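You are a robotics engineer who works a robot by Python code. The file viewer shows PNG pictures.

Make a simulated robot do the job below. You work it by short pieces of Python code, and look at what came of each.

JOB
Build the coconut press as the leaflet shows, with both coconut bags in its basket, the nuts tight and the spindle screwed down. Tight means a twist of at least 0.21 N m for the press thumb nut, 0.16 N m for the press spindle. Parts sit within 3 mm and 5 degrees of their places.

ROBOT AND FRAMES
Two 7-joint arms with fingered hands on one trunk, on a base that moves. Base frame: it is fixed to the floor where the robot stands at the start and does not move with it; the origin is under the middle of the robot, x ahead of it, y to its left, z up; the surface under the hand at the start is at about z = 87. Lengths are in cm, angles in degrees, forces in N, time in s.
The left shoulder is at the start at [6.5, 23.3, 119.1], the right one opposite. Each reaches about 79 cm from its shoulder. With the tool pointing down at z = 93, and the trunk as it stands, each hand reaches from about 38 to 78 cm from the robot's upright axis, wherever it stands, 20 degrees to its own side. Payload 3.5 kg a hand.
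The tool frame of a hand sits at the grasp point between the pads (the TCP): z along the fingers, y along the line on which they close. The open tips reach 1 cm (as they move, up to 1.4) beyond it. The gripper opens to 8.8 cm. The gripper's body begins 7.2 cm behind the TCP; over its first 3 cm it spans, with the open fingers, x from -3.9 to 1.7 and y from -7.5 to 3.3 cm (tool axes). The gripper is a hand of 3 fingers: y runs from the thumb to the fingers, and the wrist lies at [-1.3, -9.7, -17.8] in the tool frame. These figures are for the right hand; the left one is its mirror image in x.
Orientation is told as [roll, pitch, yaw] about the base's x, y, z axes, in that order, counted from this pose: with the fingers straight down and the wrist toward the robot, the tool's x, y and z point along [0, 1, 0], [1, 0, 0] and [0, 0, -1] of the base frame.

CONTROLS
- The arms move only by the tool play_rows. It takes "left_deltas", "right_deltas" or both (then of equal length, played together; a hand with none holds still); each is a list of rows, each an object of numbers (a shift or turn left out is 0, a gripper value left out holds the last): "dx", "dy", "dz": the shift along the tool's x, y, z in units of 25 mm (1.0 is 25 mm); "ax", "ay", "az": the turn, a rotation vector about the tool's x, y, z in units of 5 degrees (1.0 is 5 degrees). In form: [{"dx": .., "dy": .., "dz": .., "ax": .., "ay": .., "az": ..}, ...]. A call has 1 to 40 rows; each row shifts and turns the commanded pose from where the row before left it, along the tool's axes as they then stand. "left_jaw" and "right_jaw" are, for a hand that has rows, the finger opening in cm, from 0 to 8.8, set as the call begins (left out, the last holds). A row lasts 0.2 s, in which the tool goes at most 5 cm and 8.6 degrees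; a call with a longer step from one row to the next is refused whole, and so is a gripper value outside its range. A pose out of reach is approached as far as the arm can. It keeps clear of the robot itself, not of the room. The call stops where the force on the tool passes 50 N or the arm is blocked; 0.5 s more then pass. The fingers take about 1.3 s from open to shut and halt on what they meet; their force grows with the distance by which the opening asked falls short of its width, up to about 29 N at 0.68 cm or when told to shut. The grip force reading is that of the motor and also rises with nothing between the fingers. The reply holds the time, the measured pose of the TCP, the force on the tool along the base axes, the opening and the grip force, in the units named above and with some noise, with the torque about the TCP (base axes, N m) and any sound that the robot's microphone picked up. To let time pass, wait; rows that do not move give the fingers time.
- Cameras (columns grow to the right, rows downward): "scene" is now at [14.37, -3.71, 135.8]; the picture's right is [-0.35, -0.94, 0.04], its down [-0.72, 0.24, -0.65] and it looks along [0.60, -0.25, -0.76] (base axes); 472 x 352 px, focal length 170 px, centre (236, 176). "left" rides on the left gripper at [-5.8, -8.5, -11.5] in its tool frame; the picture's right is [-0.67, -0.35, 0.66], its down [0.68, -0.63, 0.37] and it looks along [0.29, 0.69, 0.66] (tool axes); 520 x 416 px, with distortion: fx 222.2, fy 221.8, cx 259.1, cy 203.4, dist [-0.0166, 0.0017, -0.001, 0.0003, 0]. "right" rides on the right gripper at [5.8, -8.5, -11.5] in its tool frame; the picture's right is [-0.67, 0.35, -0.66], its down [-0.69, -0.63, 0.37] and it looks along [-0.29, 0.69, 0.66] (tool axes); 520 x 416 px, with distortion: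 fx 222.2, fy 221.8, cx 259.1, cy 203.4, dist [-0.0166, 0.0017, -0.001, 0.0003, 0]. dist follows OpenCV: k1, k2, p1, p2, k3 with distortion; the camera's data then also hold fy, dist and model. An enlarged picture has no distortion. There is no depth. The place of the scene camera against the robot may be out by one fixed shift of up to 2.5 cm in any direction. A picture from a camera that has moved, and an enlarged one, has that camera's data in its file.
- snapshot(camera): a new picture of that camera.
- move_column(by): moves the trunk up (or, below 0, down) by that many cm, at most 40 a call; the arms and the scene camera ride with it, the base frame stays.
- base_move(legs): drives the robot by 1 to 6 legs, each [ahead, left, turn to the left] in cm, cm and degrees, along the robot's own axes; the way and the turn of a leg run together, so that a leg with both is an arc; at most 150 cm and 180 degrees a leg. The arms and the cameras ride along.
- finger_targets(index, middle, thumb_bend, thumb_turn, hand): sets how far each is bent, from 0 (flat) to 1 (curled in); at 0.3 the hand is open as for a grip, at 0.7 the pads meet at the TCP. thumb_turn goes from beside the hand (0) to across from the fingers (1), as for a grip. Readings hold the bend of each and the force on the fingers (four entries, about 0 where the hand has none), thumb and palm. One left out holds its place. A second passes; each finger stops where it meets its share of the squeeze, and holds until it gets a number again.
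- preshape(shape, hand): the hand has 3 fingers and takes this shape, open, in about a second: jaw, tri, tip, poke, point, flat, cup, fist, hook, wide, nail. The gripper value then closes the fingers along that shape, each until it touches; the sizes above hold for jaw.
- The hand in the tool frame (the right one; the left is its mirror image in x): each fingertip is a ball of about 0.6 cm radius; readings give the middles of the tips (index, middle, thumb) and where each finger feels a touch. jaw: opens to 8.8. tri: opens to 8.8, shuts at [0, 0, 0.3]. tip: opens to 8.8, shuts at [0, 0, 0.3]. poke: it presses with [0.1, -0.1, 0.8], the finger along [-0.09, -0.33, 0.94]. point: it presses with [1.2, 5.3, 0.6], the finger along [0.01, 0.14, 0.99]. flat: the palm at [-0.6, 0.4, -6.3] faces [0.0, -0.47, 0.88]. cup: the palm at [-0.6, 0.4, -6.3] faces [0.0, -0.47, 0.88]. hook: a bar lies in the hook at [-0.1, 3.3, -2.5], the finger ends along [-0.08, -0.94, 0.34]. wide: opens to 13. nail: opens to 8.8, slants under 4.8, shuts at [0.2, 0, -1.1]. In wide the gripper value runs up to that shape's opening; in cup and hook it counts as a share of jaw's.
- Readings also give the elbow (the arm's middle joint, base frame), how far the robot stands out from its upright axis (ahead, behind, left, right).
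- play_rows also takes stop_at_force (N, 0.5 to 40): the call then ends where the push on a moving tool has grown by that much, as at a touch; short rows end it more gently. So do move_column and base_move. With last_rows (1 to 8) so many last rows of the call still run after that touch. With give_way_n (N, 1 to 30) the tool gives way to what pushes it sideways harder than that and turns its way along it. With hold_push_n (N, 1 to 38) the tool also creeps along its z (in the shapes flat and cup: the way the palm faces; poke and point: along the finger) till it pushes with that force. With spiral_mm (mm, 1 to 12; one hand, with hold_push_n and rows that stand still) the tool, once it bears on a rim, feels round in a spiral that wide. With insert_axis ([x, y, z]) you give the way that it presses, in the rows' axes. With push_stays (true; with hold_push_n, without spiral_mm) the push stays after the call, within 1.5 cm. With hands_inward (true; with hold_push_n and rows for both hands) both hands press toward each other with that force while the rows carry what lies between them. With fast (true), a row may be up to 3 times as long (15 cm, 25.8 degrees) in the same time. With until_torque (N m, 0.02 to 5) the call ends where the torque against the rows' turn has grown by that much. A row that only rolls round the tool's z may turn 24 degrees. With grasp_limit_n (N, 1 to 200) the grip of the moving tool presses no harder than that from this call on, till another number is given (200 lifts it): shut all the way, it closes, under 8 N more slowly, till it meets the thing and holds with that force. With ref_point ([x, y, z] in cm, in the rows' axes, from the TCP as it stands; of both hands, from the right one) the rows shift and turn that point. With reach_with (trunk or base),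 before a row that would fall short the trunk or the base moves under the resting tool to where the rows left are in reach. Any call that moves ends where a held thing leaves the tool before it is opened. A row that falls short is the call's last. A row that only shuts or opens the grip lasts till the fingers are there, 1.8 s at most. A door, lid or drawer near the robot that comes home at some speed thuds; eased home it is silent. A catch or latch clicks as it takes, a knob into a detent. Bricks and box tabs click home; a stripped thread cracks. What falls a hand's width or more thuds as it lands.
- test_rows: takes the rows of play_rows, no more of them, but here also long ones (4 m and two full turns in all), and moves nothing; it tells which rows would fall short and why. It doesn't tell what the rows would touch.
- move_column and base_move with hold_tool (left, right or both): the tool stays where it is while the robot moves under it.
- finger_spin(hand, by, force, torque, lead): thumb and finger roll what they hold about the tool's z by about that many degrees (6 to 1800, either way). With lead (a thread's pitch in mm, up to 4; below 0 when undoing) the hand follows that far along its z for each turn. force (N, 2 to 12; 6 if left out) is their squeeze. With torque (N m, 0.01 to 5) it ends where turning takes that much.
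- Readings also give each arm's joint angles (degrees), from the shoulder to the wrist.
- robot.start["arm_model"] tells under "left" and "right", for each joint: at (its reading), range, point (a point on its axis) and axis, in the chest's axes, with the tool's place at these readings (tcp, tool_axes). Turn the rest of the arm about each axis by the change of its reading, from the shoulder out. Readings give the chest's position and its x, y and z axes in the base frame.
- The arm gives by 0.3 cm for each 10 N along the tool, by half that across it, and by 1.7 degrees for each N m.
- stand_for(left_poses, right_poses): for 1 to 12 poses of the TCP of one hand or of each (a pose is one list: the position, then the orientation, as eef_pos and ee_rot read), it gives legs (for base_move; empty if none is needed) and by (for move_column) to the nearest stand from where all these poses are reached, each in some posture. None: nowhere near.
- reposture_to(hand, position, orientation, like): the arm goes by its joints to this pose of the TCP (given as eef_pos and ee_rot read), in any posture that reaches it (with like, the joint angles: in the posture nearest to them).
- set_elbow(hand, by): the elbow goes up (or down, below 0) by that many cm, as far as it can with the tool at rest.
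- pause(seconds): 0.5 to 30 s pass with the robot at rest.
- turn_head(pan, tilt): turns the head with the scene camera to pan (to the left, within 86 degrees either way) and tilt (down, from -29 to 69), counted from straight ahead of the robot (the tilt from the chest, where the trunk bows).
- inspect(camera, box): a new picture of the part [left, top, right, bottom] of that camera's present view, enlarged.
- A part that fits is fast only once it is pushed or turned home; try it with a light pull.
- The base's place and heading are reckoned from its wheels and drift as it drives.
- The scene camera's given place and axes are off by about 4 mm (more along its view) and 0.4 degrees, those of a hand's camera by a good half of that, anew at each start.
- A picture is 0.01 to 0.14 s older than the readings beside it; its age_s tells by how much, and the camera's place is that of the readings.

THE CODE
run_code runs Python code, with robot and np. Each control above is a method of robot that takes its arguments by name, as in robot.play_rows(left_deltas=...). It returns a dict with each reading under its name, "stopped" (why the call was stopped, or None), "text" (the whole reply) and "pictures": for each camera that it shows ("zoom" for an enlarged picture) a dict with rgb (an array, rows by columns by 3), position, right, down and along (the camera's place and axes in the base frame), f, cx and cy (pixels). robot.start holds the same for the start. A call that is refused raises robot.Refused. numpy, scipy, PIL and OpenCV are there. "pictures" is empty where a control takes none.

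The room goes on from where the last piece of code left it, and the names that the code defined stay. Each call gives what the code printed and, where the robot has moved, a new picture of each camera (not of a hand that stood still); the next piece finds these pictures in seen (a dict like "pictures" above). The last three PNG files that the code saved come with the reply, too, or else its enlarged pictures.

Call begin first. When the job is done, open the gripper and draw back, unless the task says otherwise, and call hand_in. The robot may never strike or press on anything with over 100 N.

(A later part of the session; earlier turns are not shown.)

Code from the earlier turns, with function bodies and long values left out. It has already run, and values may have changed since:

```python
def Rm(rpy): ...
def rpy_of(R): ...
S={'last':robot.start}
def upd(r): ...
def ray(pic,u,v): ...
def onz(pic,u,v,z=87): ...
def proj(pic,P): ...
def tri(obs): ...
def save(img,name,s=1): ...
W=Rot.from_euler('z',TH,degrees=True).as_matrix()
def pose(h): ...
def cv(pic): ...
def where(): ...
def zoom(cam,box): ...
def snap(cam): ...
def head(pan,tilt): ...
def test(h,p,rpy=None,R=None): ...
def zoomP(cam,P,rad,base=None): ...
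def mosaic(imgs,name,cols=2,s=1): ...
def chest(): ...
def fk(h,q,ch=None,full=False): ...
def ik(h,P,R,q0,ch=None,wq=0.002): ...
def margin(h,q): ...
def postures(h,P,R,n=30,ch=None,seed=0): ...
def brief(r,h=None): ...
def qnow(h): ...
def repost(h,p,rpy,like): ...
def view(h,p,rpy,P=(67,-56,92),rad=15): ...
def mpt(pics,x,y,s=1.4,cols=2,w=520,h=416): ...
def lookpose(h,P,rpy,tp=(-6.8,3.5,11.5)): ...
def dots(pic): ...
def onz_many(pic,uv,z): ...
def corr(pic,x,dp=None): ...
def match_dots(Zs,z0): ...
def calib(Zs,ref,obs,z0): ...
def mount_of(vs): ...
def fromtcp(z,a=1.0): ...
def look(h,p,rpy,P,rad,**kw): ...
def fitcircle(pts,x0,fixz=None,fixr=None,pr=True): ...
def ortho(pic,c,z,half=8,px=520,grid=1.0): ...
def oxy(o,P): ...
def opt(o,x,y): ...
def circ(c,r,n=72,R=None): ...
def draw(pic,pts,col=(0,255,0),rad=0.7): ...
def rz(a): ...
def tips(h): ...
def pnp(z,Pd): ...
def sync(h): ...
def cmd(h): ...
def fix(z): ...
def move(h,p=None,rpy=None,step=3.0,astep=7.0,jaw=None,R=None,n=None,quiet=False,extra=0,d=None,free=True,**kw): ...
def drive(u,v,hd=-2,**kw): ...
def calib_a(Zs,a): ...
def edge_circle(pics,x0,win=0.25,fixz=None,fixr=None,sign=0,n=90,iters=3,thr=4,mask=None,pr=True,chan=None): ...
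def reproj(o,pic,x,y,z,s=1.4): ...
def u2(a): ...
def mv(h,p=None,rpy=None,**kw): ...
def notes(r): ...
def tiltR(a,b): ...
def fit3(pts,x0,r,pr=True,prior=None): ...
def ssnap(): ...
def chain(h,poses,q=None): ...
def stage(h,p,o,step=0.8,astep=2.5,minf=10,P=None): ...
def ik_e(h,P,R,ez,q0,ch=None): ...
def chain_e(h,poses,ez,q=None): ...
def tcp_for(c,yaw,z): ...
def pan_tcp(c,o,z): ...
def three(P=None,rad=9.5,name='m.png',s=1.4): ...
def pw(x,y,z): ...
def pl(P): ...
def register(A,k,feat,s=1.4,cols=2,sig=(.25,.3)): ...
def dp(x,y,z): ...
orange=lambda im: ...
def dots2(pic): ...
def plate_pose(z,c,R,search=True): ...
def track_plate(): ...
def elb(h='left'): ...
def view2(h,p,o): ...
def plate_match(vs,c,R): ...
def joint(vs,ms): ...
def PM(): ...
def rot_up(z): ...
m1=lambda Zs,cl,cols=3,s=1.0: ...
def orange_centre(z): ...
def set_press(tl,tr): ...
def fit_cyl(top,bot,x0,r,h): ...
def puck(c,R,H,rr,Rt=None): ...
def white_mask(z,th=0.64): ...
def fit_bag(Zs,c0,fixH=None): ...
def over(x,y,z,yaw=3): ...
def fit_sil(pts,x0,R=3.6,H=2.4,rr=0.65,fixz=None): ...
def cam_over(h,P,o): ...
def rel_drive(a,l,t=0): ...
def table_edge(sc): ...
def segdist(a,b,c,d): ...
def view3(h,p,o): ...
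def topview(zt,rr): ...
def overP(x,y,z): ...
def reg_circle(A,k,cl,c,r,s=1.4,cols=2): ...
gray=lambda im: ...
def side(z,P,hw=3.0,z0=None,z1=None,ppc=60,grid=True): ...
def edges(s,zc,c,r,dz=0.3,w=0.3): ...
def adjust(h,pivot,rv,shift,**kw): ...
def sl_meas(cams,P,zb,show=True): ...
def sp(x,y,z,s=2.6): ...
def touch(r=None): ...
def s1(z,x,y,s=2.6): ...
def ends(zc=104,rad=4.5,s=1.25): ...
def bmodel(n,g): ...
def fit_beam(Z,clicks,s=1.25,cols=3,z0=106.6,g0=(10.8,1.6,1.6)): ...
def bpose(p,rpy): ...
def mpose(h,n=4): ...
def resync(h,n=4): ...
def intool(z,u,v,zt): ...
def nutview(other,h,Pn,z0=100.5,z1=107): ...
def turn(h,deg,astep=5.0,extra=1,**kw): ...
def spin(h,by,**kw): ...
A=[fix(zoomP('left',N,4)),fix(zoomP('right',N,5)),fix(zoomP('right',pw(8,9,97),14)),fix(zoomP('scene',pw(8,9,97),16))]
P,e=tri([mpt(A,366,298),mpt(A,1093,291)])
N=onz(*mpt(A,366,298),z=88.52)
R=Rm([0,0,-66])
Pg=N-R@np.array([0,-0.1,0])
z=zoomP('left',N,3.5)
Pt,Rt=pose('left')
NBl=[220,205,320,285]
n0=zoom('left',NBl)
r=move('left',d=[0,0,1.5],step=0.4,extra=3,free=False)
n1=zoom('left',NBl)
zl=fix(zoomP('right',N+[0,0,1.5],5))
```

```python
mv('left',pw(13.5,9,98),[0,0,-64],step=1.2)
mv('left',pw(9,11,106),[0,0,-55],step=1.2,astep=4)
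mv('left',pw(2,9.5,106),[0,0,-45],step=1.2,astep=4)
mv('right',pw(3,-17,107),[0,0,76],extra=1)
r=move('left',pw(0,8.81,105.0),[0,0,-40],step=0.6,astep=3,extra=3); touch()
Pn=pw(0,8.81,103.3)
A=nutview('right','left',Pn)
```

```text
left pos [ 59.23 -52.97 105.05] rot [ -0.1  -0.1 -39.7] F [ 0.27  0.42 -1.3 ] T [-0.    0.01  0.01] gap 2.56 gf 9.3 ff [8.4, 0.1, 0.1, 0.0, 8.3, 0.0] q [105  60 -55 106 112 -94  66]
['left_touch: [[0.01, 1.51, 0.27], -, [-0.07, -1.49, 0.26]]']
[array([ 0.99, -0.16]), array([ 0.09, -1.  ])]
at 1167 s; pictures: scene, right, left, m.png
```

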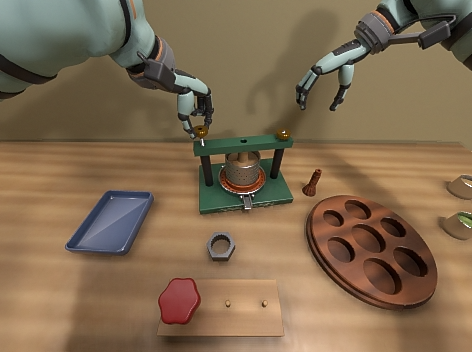

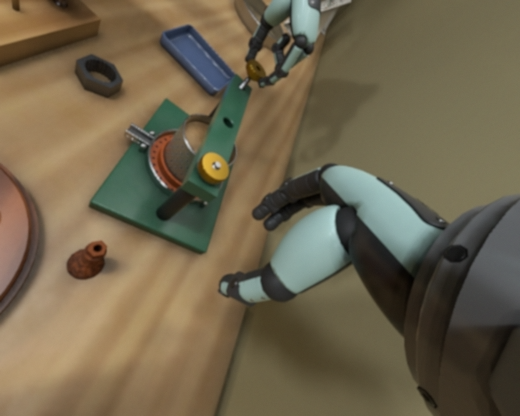

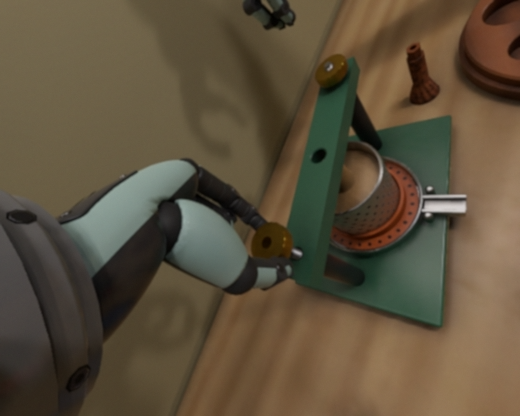

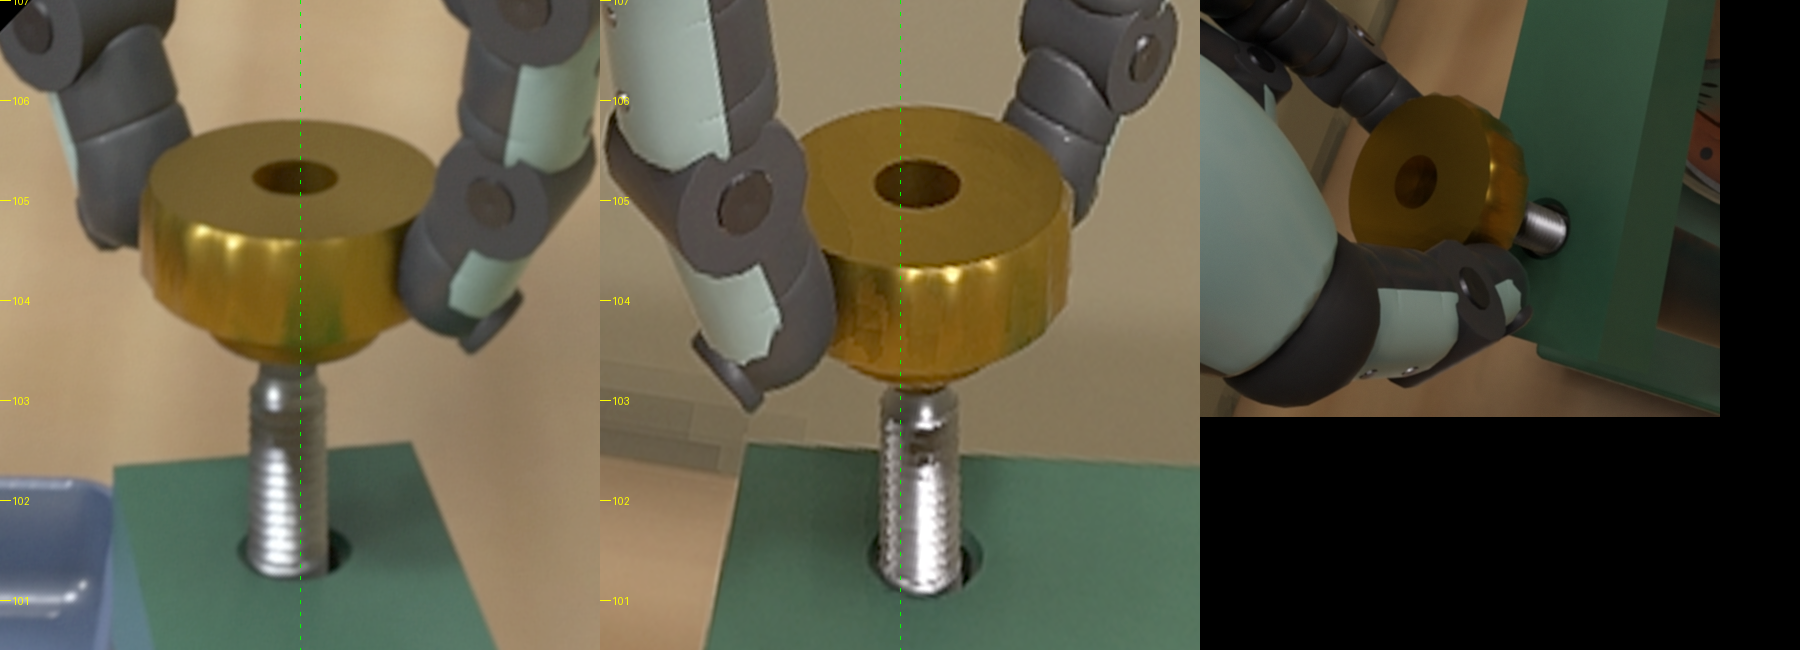

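```python
r=adjust('left',Pn,[0,0,0],[-0.06,-0.02,-0.15],extra=1,quiet=True)
r=adjust('left',Pn,[0,0,0],[0,0,-1.9],step=0.08,extra=2,stop_at_force=2.0); touch()
A=nutview('right','left',Pn)
```

```text
left pos [ 59.21 -53.1  103.35] rot [ -0.1  -0.1 -39.7] F [-1.77  0.73 -1.3 ] T [-0.01 -0.01 -0.01] gap 2.53 gf 8.7 ff [7.9, 0.0, 0.0, 0.0, 8.8, 0.1] q [103  60 -55 107 110 -93  67]
STOPPED stopped in row 20 (left hand): the force on the tool changed by as much as was asked; the commanded pose now l
['left_touch: [[0.02, 1.47, 0.26], -, [-0.04, -1.52, 0.23]]']
[array([ 0.99, -0.16]), array([ 0.09, -1.  ])]
at 1172 s; pictures: scene, left, m.png
```

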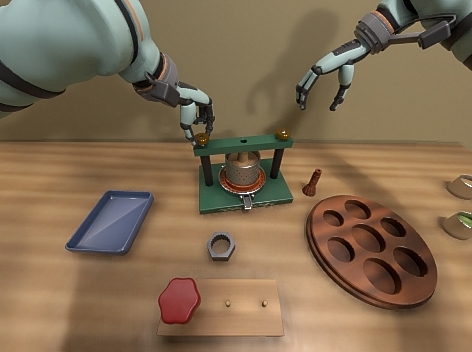

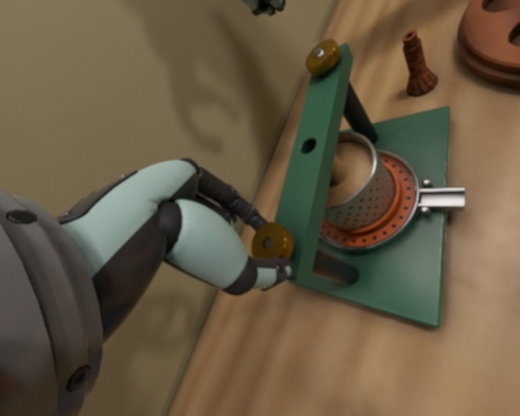

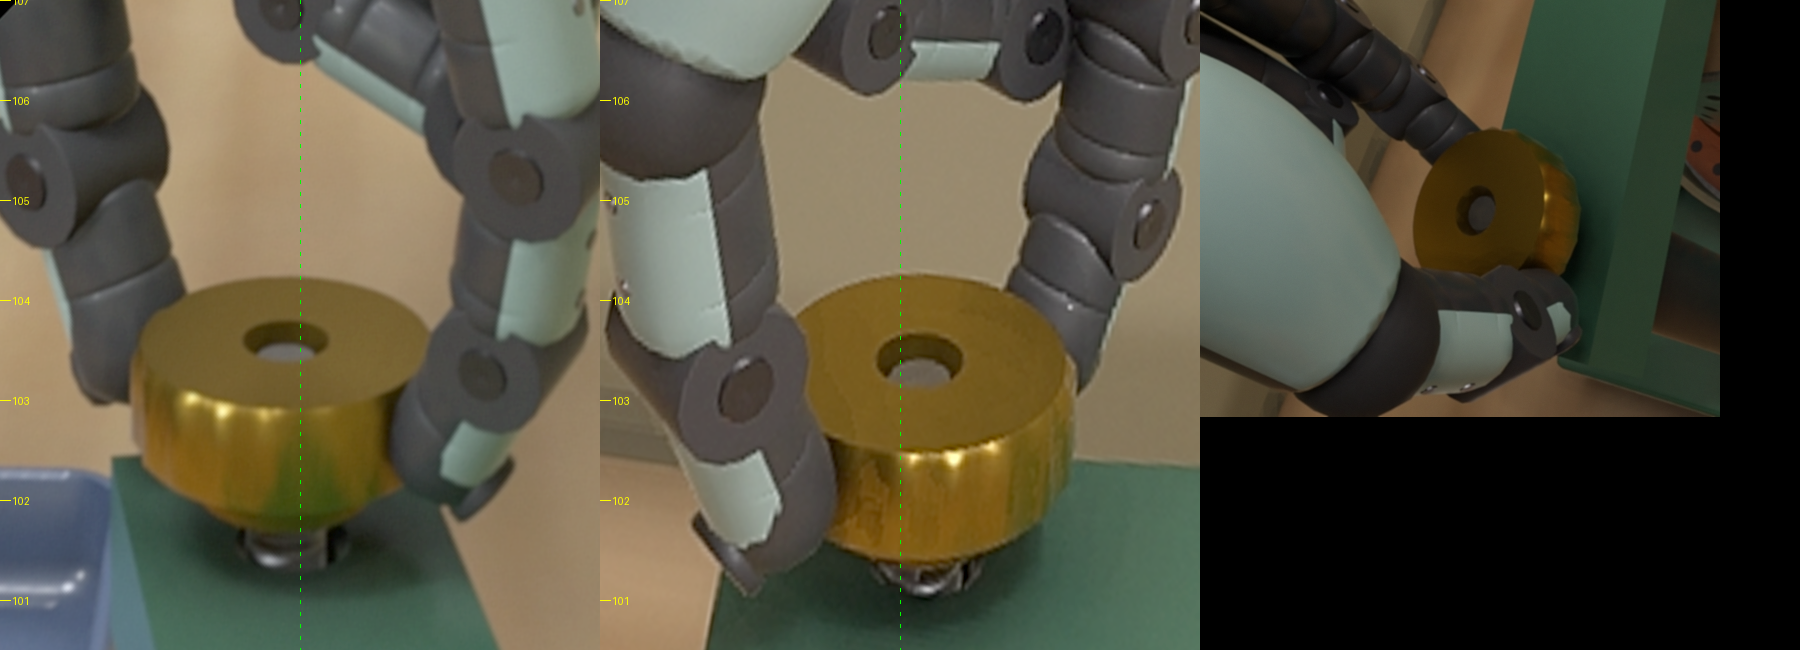

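```python
r=turn('left',52,hold_push_n=3,until_torque=0.15); touch()
r=move('left',jaw=3.9,n=1,extra=3,free=False,quiet=True); resync('left',1)
Pl=pw(-0.05,8.78,103.15)
r=move('left',Pl+Rm([0,0,-10])@np.array([0,0.05,0]),[0,0,-10],astep=5,extra=2,stop_at_force=4)
print(pl(pose('left')[0]))
r=spin('left',720,force=6,lead=1.5)
A=nutview('right','left',Pn)
```

```text
left pos [ 59.33 -53.2  103.13] rot [  0.3  -0.  -92. ] F [-0.76 -0.82  4.1 ] T [-0.03  0.02  0.05] gap 2.52 gf 9.5 ff [8.5, 0.1, 0.0, 0.0, 7.9, 0.0] q [  95   52  -43   88  138 -101    5]
turned 52.3
['left_touch: [[0.0, 1.45, 0.34], -, [-0.11, -1.47, 0.29]]']
left pos [ 59.26 -52.77 103.19] rot [ -0.2   0.4 -10. ] F [ 0.55 -0.33  1.1 ] T [-0.    0.03 -0.01] gap 3.81 gf 0.1 ff [0.0, 0.1, 0.0, 0.0, 0.1, 0.0] q [ 116   59  -70  110  109 -104  107]
[ -0.05   9.04 103.19]
left pos [ 59.34 -52.85 102.81] rot [ -0.2   0.3 -10.1] F [ 0.22 -0.88 -0.7 ] T [-0.04  0.01 -0.02] gap 3.27 gf 0.0 ff [0.1, 0.1, 0.0, 0.0, 0.1, 0.0] q [ 115   59  -70  110  109 -104  107]
  > fingers rolled: 721.0
  > strokes: 21
[array([ 0.99, -0.16]), array([ 0.09, -1.  ])]
at 1225 s; pictures: scene, left, m.png
```

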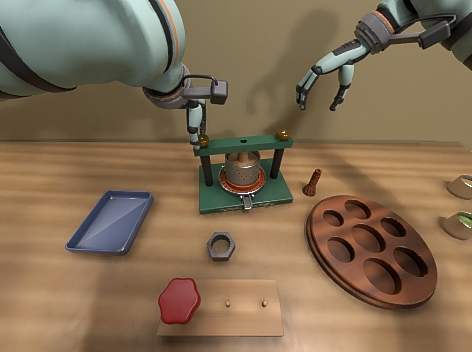

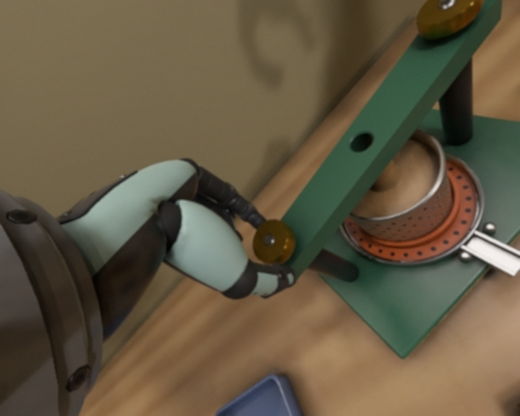

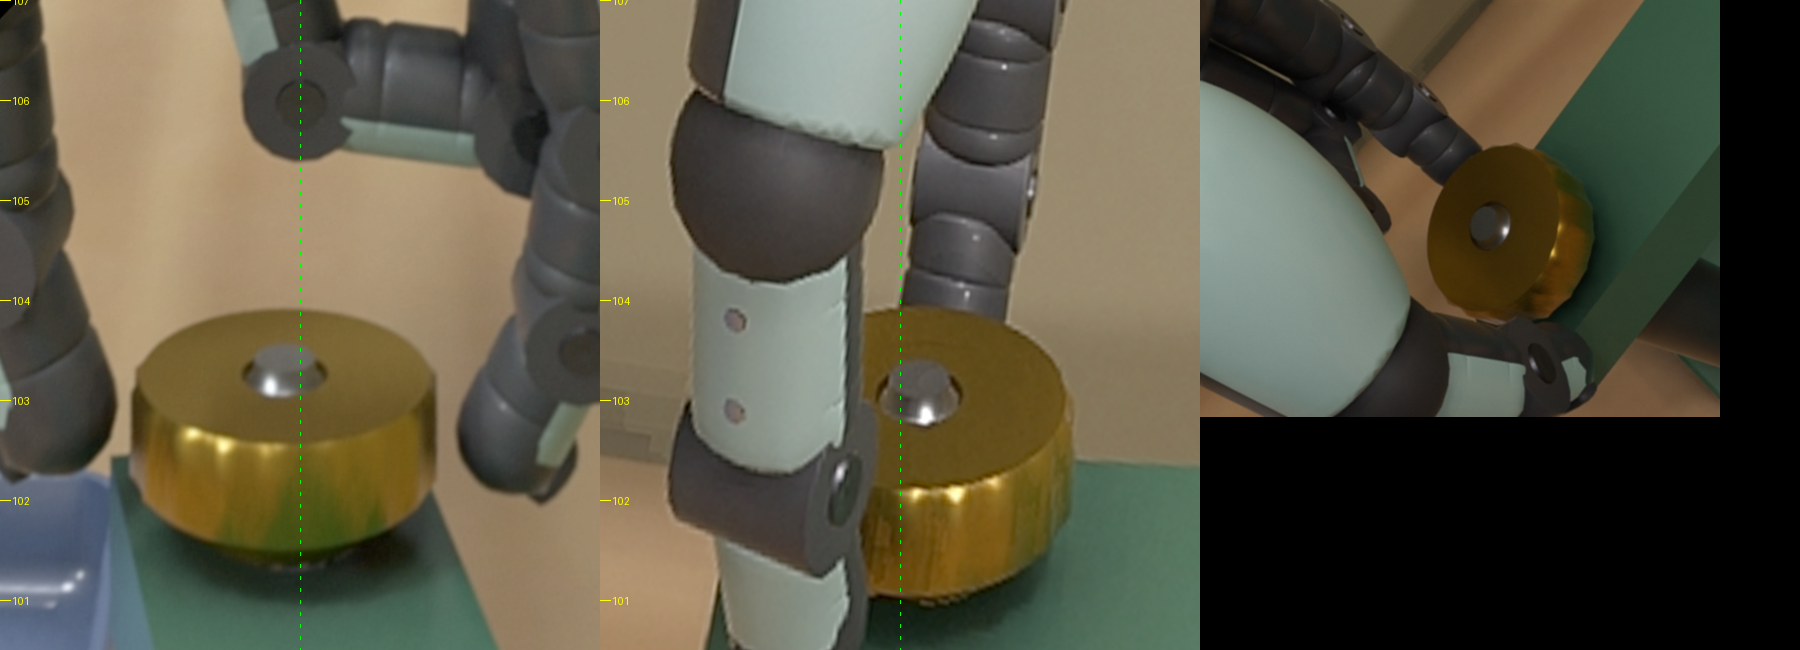

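```python
r=move('left',d=[0,0,2.0],step=0.7,jaw=4.2,quiet=True)
r=upd(robot.preshape(shape='jaw',hand='left')); 
GC={'left':np.array([0.15,-0.15,0]),'right':np.array([-0.15,-0.15,0])}
def gpose(h,C,yaw): return np.array(C,float)-Rm([0,0,yaw])@GC[h]
AXL=pw(-0.08,8.80,103.0)
mv('left',gpose('left',AXL+[0,0,1.8],15),[0,0,15],astep=5,jaw=4.2,extra=3)
r=move('left',gpose('left',AXL,15),[0,0,15],step=0.4,stop_at_force=4,extra=1); assert not r['stopped']
r=move('left',jaw=0,n=1,extra=5,grasp_limit_n=12,free=False); touch()
A=nutview('right','left',Pn)
```

```text
left pos [ 59.54 -53.16 102.82] rot [-0.1  0.  15.3] F [0.34 0.23 0.5 ] T [-0.01 -0.03  0.  ] gap 4.12 gf 0.1 ff [0.0, 0.0, 0.0, 0.0, 0.1, 0.0] q [ 128   52  -84  105  118 -114  137]
left pos [ 59.6  -53.19 102.85] rot [-0.2 -0.1 15.2] F [ 2.54 -0.22  0.4 ] T [-0.02 -0.01 -0.02] gap 2.03 gf 12.0 ff [9.5, 4.7, 0.0, 0.0, 11.5, 0.0] q [ 128   52  -84  105  118 -114  137]
['left_touch: [[-0.26, 1.13, 0.41], [0.83, 1.17, 0.33], [-0.02, -1.79, 0.35]]']
[array([ 0.99, -0.16]), array([ 0.09, -1.  ])]
at 1233 s; pictures: scene, left, m.png
```

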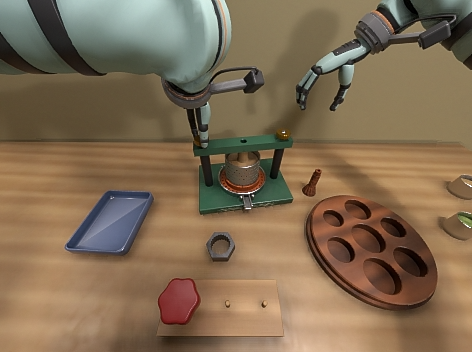

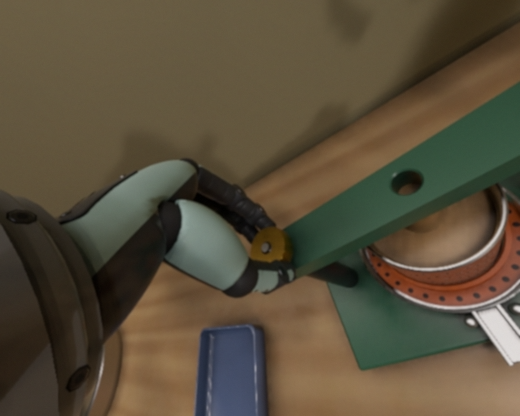

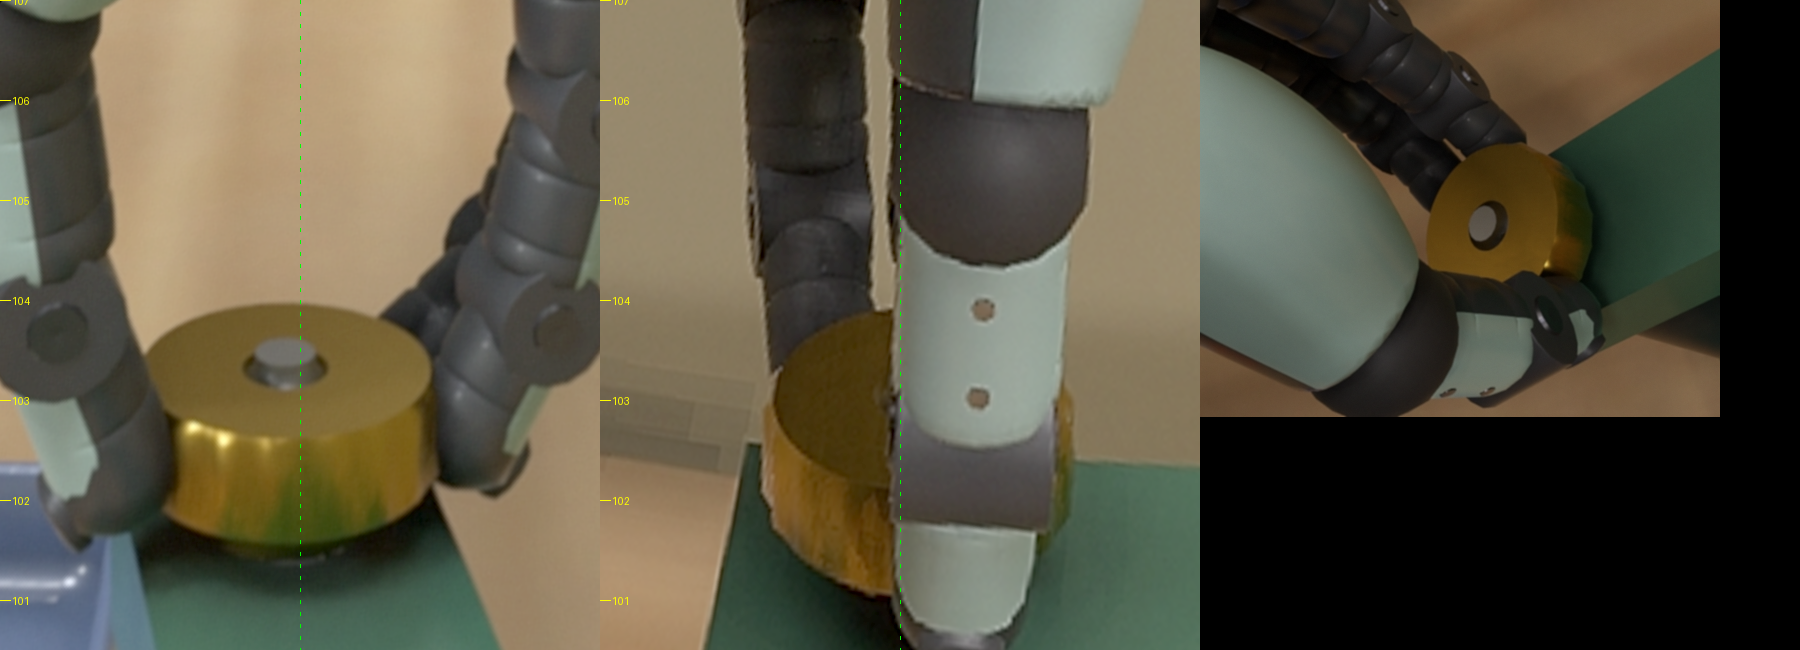

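```python
GC={'left':np.array([0.18,-0.3,0]),'right':np.array([-0.18,-0.3,0])}
def regrip(h,C,yaw,lim,op=4.2):
    r=move(h,jaw=op,n=1,extra=2,free=False,quiet=True); sync(h)
    p0,R0=cmd(h); y0=rpy_of(R0)[2]
    n=max(1,int(np.ceil(abs(yaw-y0)/6)))
    r=move(h,gpose(h,C,yaw),[0,0,yaw],n=n,extra=2,stop_at_force=5,quiet=True); assert not r['stopped']
    r=move(h,jaw=0,n=1,extra=3,grasp_limit_n=lim,free=False); touch(); return r
r=turn('left',100,until_torque=0.10,ref_point=[0.18,-0.3,0]); touch()
tot=100
if not r['stopped']:
    regrip('left',AXL+[0,0,0.0],15,12)
    r=turn('left',100,until_torque=0.10,ref_point=[0.18,-0.3,0]); touch()
A=nutview('right','left',Pn)
```

```text
left pos [ 59.03 -53.43 102.98] rot [  0.   -0.1 -85.2] F [ 3.24 -3.81 -0.1 ] T [-0.02 -0.02  0.02] gap 1.98 gf 11.9 ff [8.8, 6.0, 0.0, 0.0, 10.3, 0.0] q [ 95  54 -45  92 134 -96  12]
turned 100.4
['left_touch: [[-0.38, 1.15, 0.44], [0.76, 1.01, 0.41], [0.04, -1.69, 0.31]]']
left pos [ 59.74 -53.28 103.13] rot [-0.1  0.1 15. ] F [0.23 0.51 0.6 ] T [ 0.01 -0.01  0.  ] gap 2.03 gf 11.5 ff [6.7, 5.3, 0.0, 0.0, 11.2, 0.1] q [ 127   52  -84  104  118 -114  136]
['left_touch: [[-0.45, 1.03, 0.32], [0.73, 1.01, 0.43], [0.04, -1.96, 0.32]]']
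left pos [ 59.05 -53.43 103.21] rot [ -0.3  -0.5 -85.2] F [-2.93 -1.31 -0.3 ] T [-0.05 -0.01  0.04] gap 2.06 gf 11.3 ff [8.9, 6.2, 0.0, 0.0, 12.0, 0.1] q [ 95  54 -45  92 134 -96  11]
turned 100.2
['left_touch: [[-0.41, 1.06, 0.29], [0.8, 1.05, 0.44], [0.06, -1.76, 0.2]]']
[array([ 0.99, -0.16]), array([ 0.09, -1.  ])]
at 1250 s; pictures: scene, left, m.png
```

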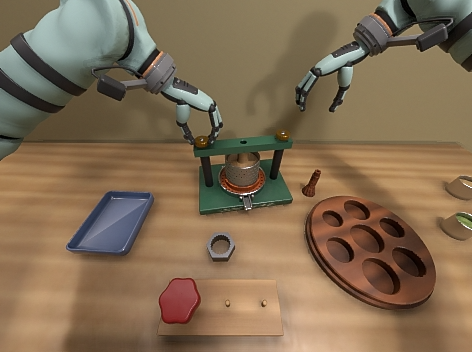

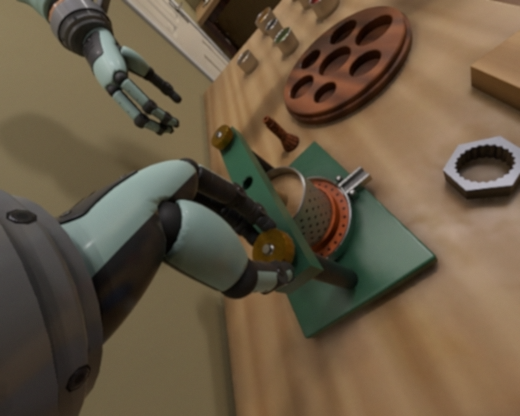

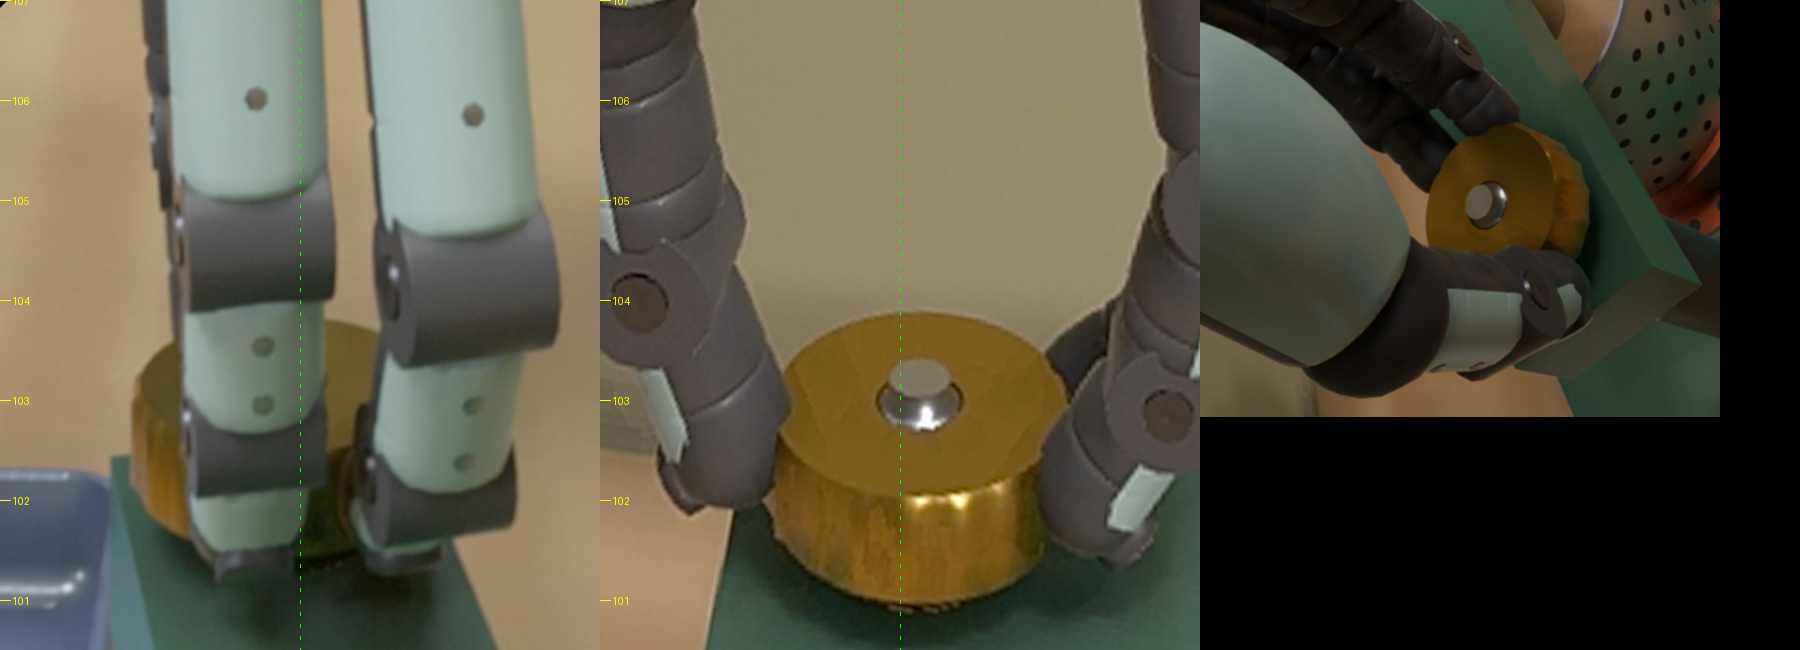

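```python
AXL=pw(-0.08,8.80,102.88)
for k in range(3):
    regrip('left',AXL,5,12)
    r=turn('left',85,astep=2.5,until_torque=0.10,ref_point=[0.18,-0.3,0]); touch()
    if r['stopped']: print(r['stopped']); break
A=nutview('right','left',Pn)
```

```text
left pos [ 59.55 -53.14 102.75] rot [ 0.  -0.5  4.8] F [ 0.33 -0.3   0.8 ] T [ 0.02 -0.    0.02] gap 2.2 gf 8.4 ff [5.6, 2.4, 0.1, 0.0, 7.5, 0.0] q [ 122   55  -79  108  112 -110  125]
['left_touch: [[-0.42, 1.02, 0.28], [0.79, 0.91, 0.31], [-0.02, -1.86, 0.34]]']
left pos [ 59.12 -53.39 102.67] rot [  0.3  -0.3 -80. ] F [-0.13 -3.36 -0.6 ] T [-0.04 -0.05 -0.02] gap 1.93 gf 11.7 ff [9.8, 4.6, 0.0, 0.1, 9.9, 0.0] q [ 97  56 -47  95 131 -92  16]
turned 84.8
['left_touch: [[-0.36, 1.11, 0.38], [0.75, 1.1, 0.35], [0.02, -1.84, 0.3]]']
left pos [ 59.57 -52.98 102.88] rot [0.2 0.4 4.8] F [ 1.43 -0.11  1.6 ] T [ 0.   -0.06  0.01] gap 2.07 gf 9.8 ff [7.0, 3.9, 0.0, 0.1, 9.0, 0.0] q [ 124   56  -80  107  114 -109  124]
['left_touch: [[-0.37, 1.04, 0.37], [0.69, 0.94, 0.32], [0.0, -1.93, 0.11]]']
left pos [ 59.16 -53.53 102.95] rot [  0.1  -0.1 -80.2] F [ 3.33 -4.63 -0.1 ] T [ 0.01  0.   -0.02] gap 2.07 gf 12.3 ff [11.5, 7.0, 0.0, 0.0, 10.4, 0.0] q [ 98  57 -48  95 132 -92  16]
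turned 85.0
['left_touch: [[-0.32, 1.09, 0.48], [0.73, 1.01, 0.42], [0.01, -1.89, 0.26]]']
left pos [ 59.54 -53.16 102.85] rot [0.2 0.2 4.9] F [ 1.01 -0.69  1.2 ] T [ 0.02 -0.02  0.05] gap 2.08 gf 8.8 ff [4.8, 4.6, 0.1, 0.0, 8.3, 0.0] q [ 125   55  -81  107  114 -108  124]
['left_touch: [[-0.4, 1.03, 0.23], [0.82, 0.92, 0.38], [0.01, -2.03, 0.22]]']
left pos [ 59.31 -53.47 102.84] rot [ -0.1  -0.1 -79.9] F [ 2.08 -4.13  2.3 ] T [-0.05 -0.06  0.07] gap 2.11 gf 12.1 ff [8.4, 7.1, 0.1, 0.0, 11.0, 0.0] q [ 98  57 -49  94 132 -91  15]
turned 84.8
['left_touch: [[-0.44, 1.18, 0.27], [0.82, 0.91, 0.48], [-0.11, -1.91, 0.26]]']
[array([ 0.99, -0.16]), array([ 0.1, -1. ])]
at 1295 s; pictures: scene, left, m.png
```

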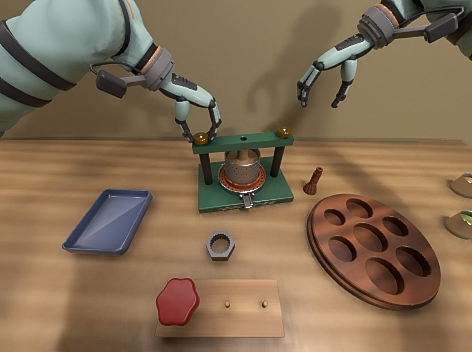

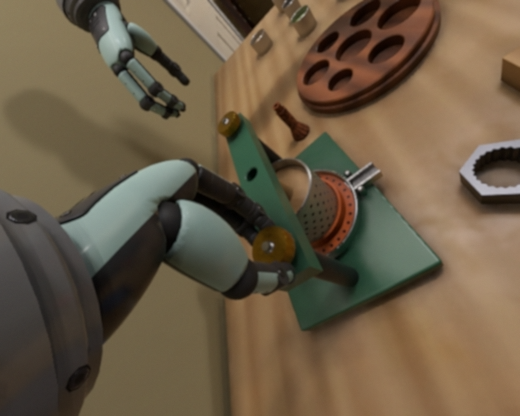

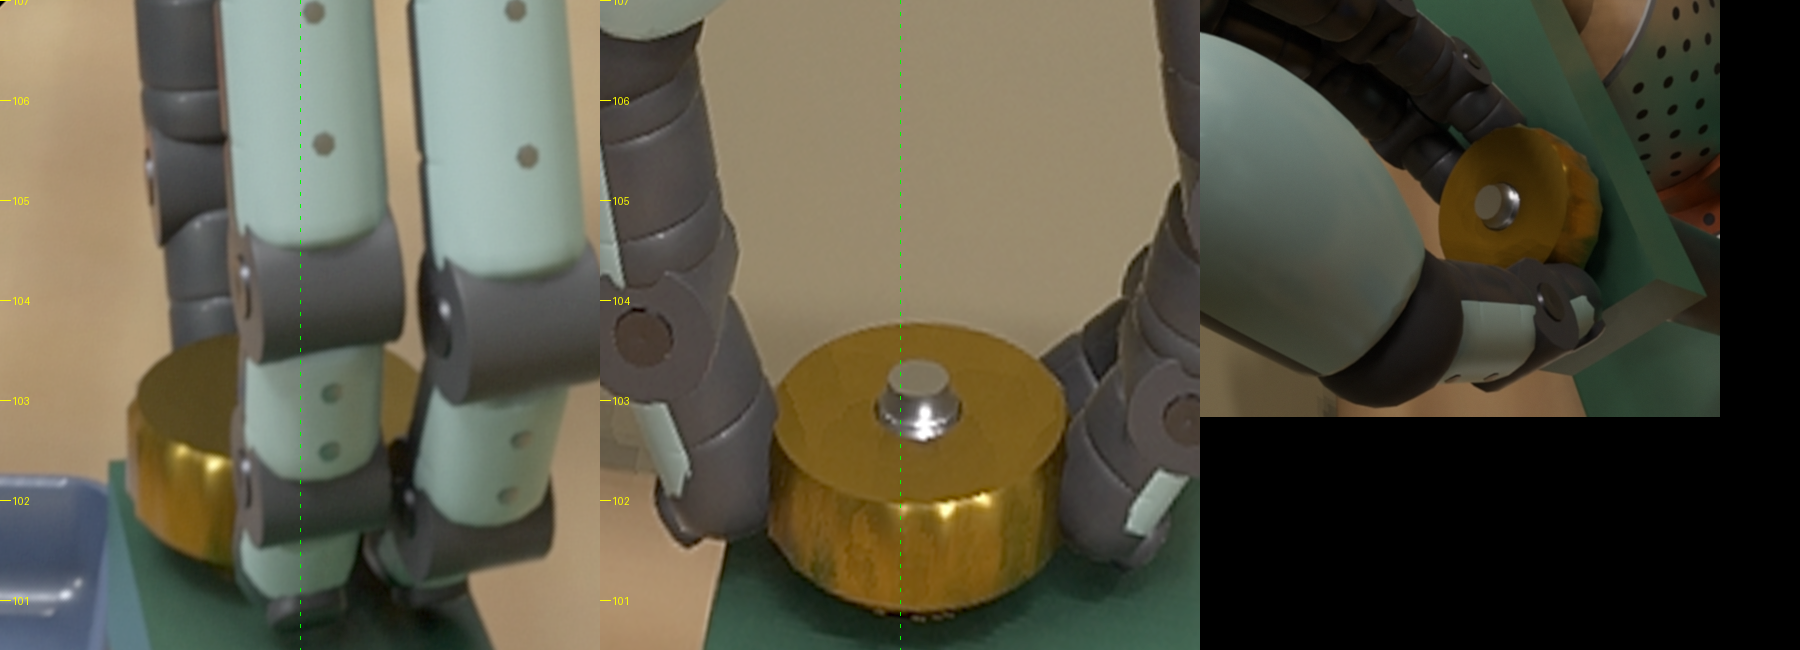

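```python
def wrench(h,C,n=3):
    Fs=[];Ts=[]
    for i in range(n):
        r=upd(robot.play_rows(**{h+'_deltas':[{'dx':0}]})); F=W@np.array(r[h+'_ft_force']); T=W@np.array(r[h+'_ft_torque'])
        P,R=pose(h); Fs.append(F); Ts.append(T+np.cross(-(R@GC[h])/100 if C is None else (P-C)/100,F))
        for l in r['text'].split('\n'):
            if 'sound' in l.lower() or 'heard' in l.lower(): print('  SOUND',l)
    return np.mean(Fs,0),np.mean(Ts,0)
def twist(h,total,step,target,rp=None,n=2):
    rp=[float(x) for x in (GC[h] if rp is None else rp)]; done=0
    while done<total:
        st=step
        r=upd(robot.play_rows(**{h+'_deltas':[{'az':st/10}]*2},ref_point=rp)); notes(r); done+=st
        F,T=wrench(h,None,n); r=S['last']
        print(round(done,1),'yaw',rpy_of(pose(h)[1])[2],'Tz',round(T[2],3),'F',F,'ff',r[h+'_finger forces'][:2],r[h+'_finger forces'][4])
        if T[2]>=target: break
    sync(h); return T[2]
print(wrench('left',None,4))
regrip('left',AXL,-5,22)
print(wrench('left',None,4))
twist('left',40,4,0.16); touch()
A=nutview('right','left',Pn)
```

```text
(array([ 1.49, -3.85,  1.18]), array([-0.05, -0.03,  0.04]))
left pos [ 59.43 -53.25 102.86] rot [ 0.3 -0.2 -5.1] F [ 2.91 -3.5  -0.5 ] T [-0.01 -0.04 -0.03] gap 1.72 gf 21.7 ff [16.6, 7.9, 0.0, 0.0, 18.6, 0.1] q [ 122   58  -77  109  110 -103  112]
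['left_touch: [[-0.26, 0.92, 0.45], [0.82, 0.92, 0.31], [0.08, -1.93, 0.24]]']
(array([ 2.94, -2.5 , -0.08]), array([ 0.01, -0.  ,  0.  ]))
4 yaw -9.399999999999997 Tz -0.037 F [-0.83 -3.62  0.  ] ff [14.4, 8.0] 20.1
8 yaw -13.100000000000012 Tz -0.042 F [ 1.37 -1.94 -0.45] ff [19.3, 12.1] 19.5
12 yaw -16.999999999999993 Tz 0.074 F [ 1.94 -0.34  1.55] ff [17.7, 13.4] 21.7
16 yaw -21.10000000000001 Tz 0.061 F [ 2.33 -2.65  0.9 ] ff [18.2, 12.8] 21.2
20 yaw -25.10000000000001 Tz 0.046 F [ 0.13 -2.19  0.85] ff [17.4, 11.9] 21.8
24 yaw -29.200000000000017 Tz 0.063 F [ 1.8 -4.4 -0.1] ff [18.6, 12.2] 20.9
28 yaw -33.1 Tz 0.079 F [ 1.7  -4.12  0.1 ] ff [18.6, 12.3] 20.8
32 yaw -36.79999999999999 Tz 0.086 F [ 2.34 -5.11 -0.7 ] ff [18.6, 12.7] 20.9
36 yaw -40.70000000000001 Tz 0.103 F [ 2.23 -4.24 -0.25] ff [18.2, 12.6] 20.8
40 yaw -45.000000000000014 Tz 0.097 F [ 1.52 -4.07 -0.75] ff [18.1, 12.5] 20.8
['left_touch: [[-0.32, 1.08, 0.37], [0.85, 1.1, 0.38], [0.1, -1.81, 0.26]]']
[array([ 0.99, -0.16]), array([ 0.1, -1. ])]
at 1319 s; pictures: scene, left, m.png
```

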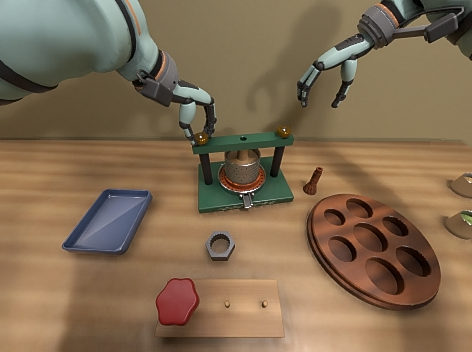

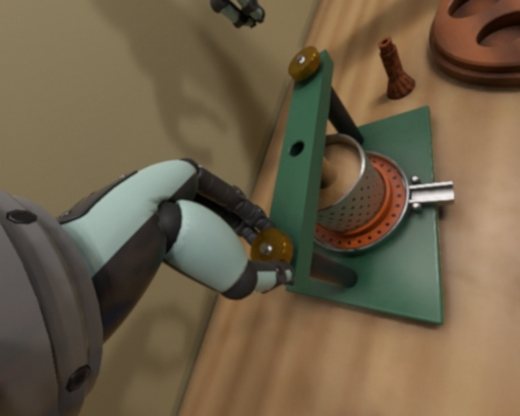

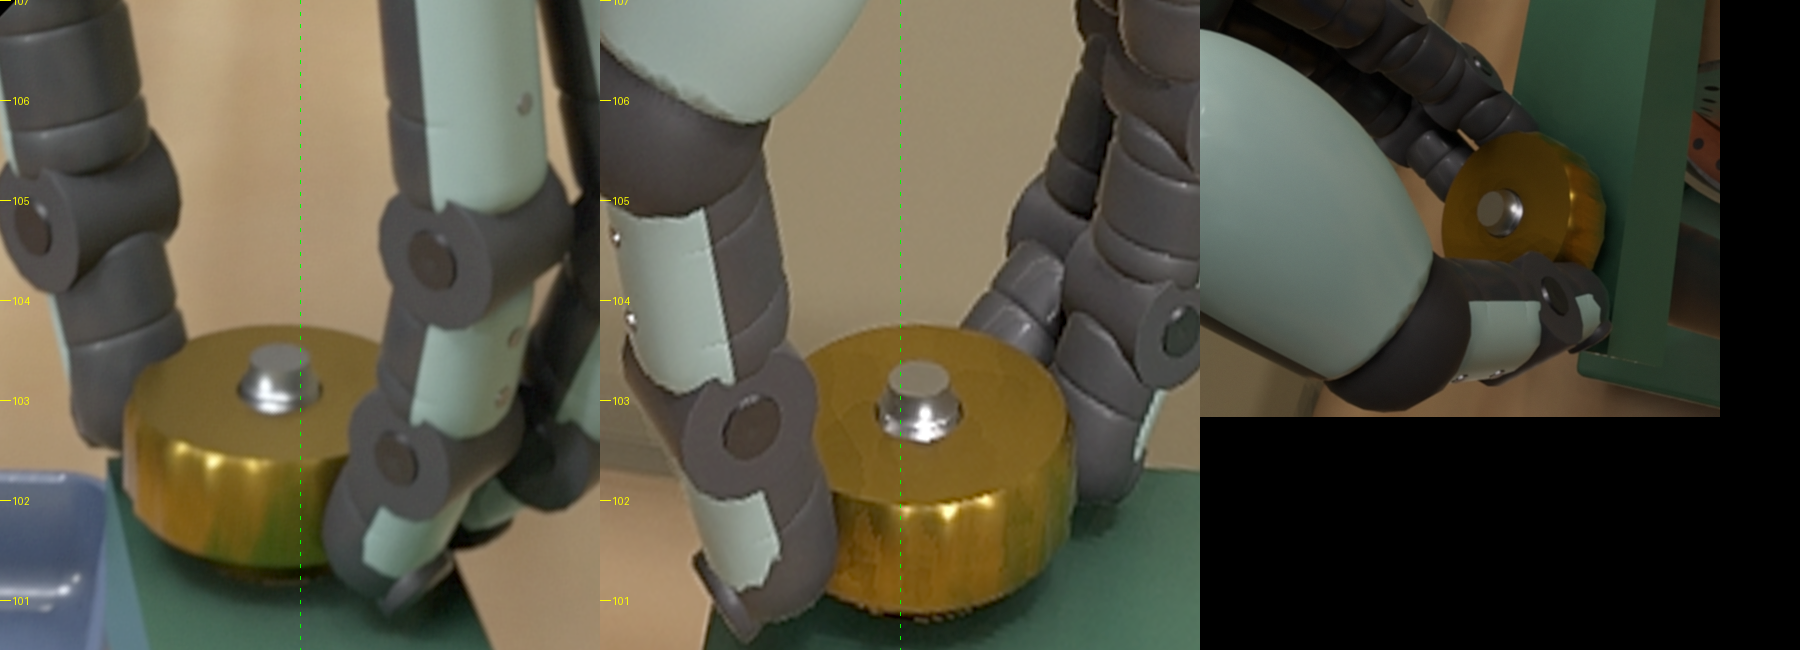

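```python
def twist(h,total,step,target,rp=None,n=2,gain=0.012,fz0=0.5,show=1):
    rp=[float(x) for x in (GC[h] if rp is None else rp)]; done=0; F=np.zeros(3); k=0; hist=[]
    while done<total:
        R=pose(h)[1]; d=R.T@(np.clip((F-[0,0,fz0 if k else 0])*gain,-0.06,0.06))/2.5/2
        r=upd(robot.play_rows(**{h+'_deltas':[{'az':step/10,'dx':float(d[0]),'dy':float(d[1]),'dz':float(d[2])}]*2},ref_point=rp)); notes(r); done+=step; k+=1
        if r['stopped'] or 'out of reach' in r['text']: break
        F,T=wrench(h,None,n); r=S['last']; hist.append(T[2])
        if k%show==0 or T[2]>=target: print(round(done,1),'yaw',round(rpy_of(pose(h)[1])[2],1),'z',round(pose(h)[0][2],2),'Tz',round(T[2],3),'F',F,'ff',r[h+'_finger forces'][:2],r[h+'_finger forces'][4])
        if T[2]>=target: break
    sync(h); return hist
twist('left',44,4,0.27); touch()
A=nutview('right','left',Pn)
```

```text
4 yaw -49.2 z 102.83 Tz -0.061 F [-3.88 -3.75 -0.1 ] ff [17.1, 9.7] 20.0
8 yaw -53.2 z 102.97 Tz -0.048 F [-0.34 -4.24  0.8 ] ff [20.6, 12.2] 21.3
12 yaw -57.0 z 102.98 Tz -0.023 F [ 2.01 -3.09  0.2 ] ff [18.1, 11.7] 20.8
16 yaw -61.4 z 102.84 Tz 0.03 F [ 1.42 -3.1  -0.25] ff [16.2, 9.7] 20.3
20 yaw -65.0 z 102.82 Tz 0.069 F [-0.42 -1.87  1.65] ff [15.0, 10.1] 22.7
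24 yaw -68.5 z 102.84 Tz 0.134 F [-2.37 -3.08  0.95] ff [14.5, 9.9] 22.8
28 yaw -72.8 z 102.81 Tz 0.134 F [-2.43 -2.35 -0.1 ] ff [14.1, 10.0] 22.3
32 yaw -76.9 z 102.77 Tz 0.188 F [-2.66 -1.74  0.35] ff [14.4, 9.1] 22.3
36 yaw -81.1 z 102.81 Tz 0.058 F [-7.38  2.47  0.15] ff [10.4, 10.4] 21.5
40 yaw -85.3 z 102.83 Tz 0.023 F [-6.45  1.27 -0.4 ] ff [13.9, 10.2] 19.7
44 yaw -88.9 z 102.81 Tz 0.094 F [-4.87  0.74  0.35] ff [12.4, 10.7] 20.1
['left_touch: [[-0.33, 0.76, 0.35], [0.85, 1.11, 0.28], [0.05, -1.83, 0.15]]']
[array([ 0.99, -0.16]), array([ 0.09, -1.  ])]
at 1335 s; pictures: scene, left, m.png
```

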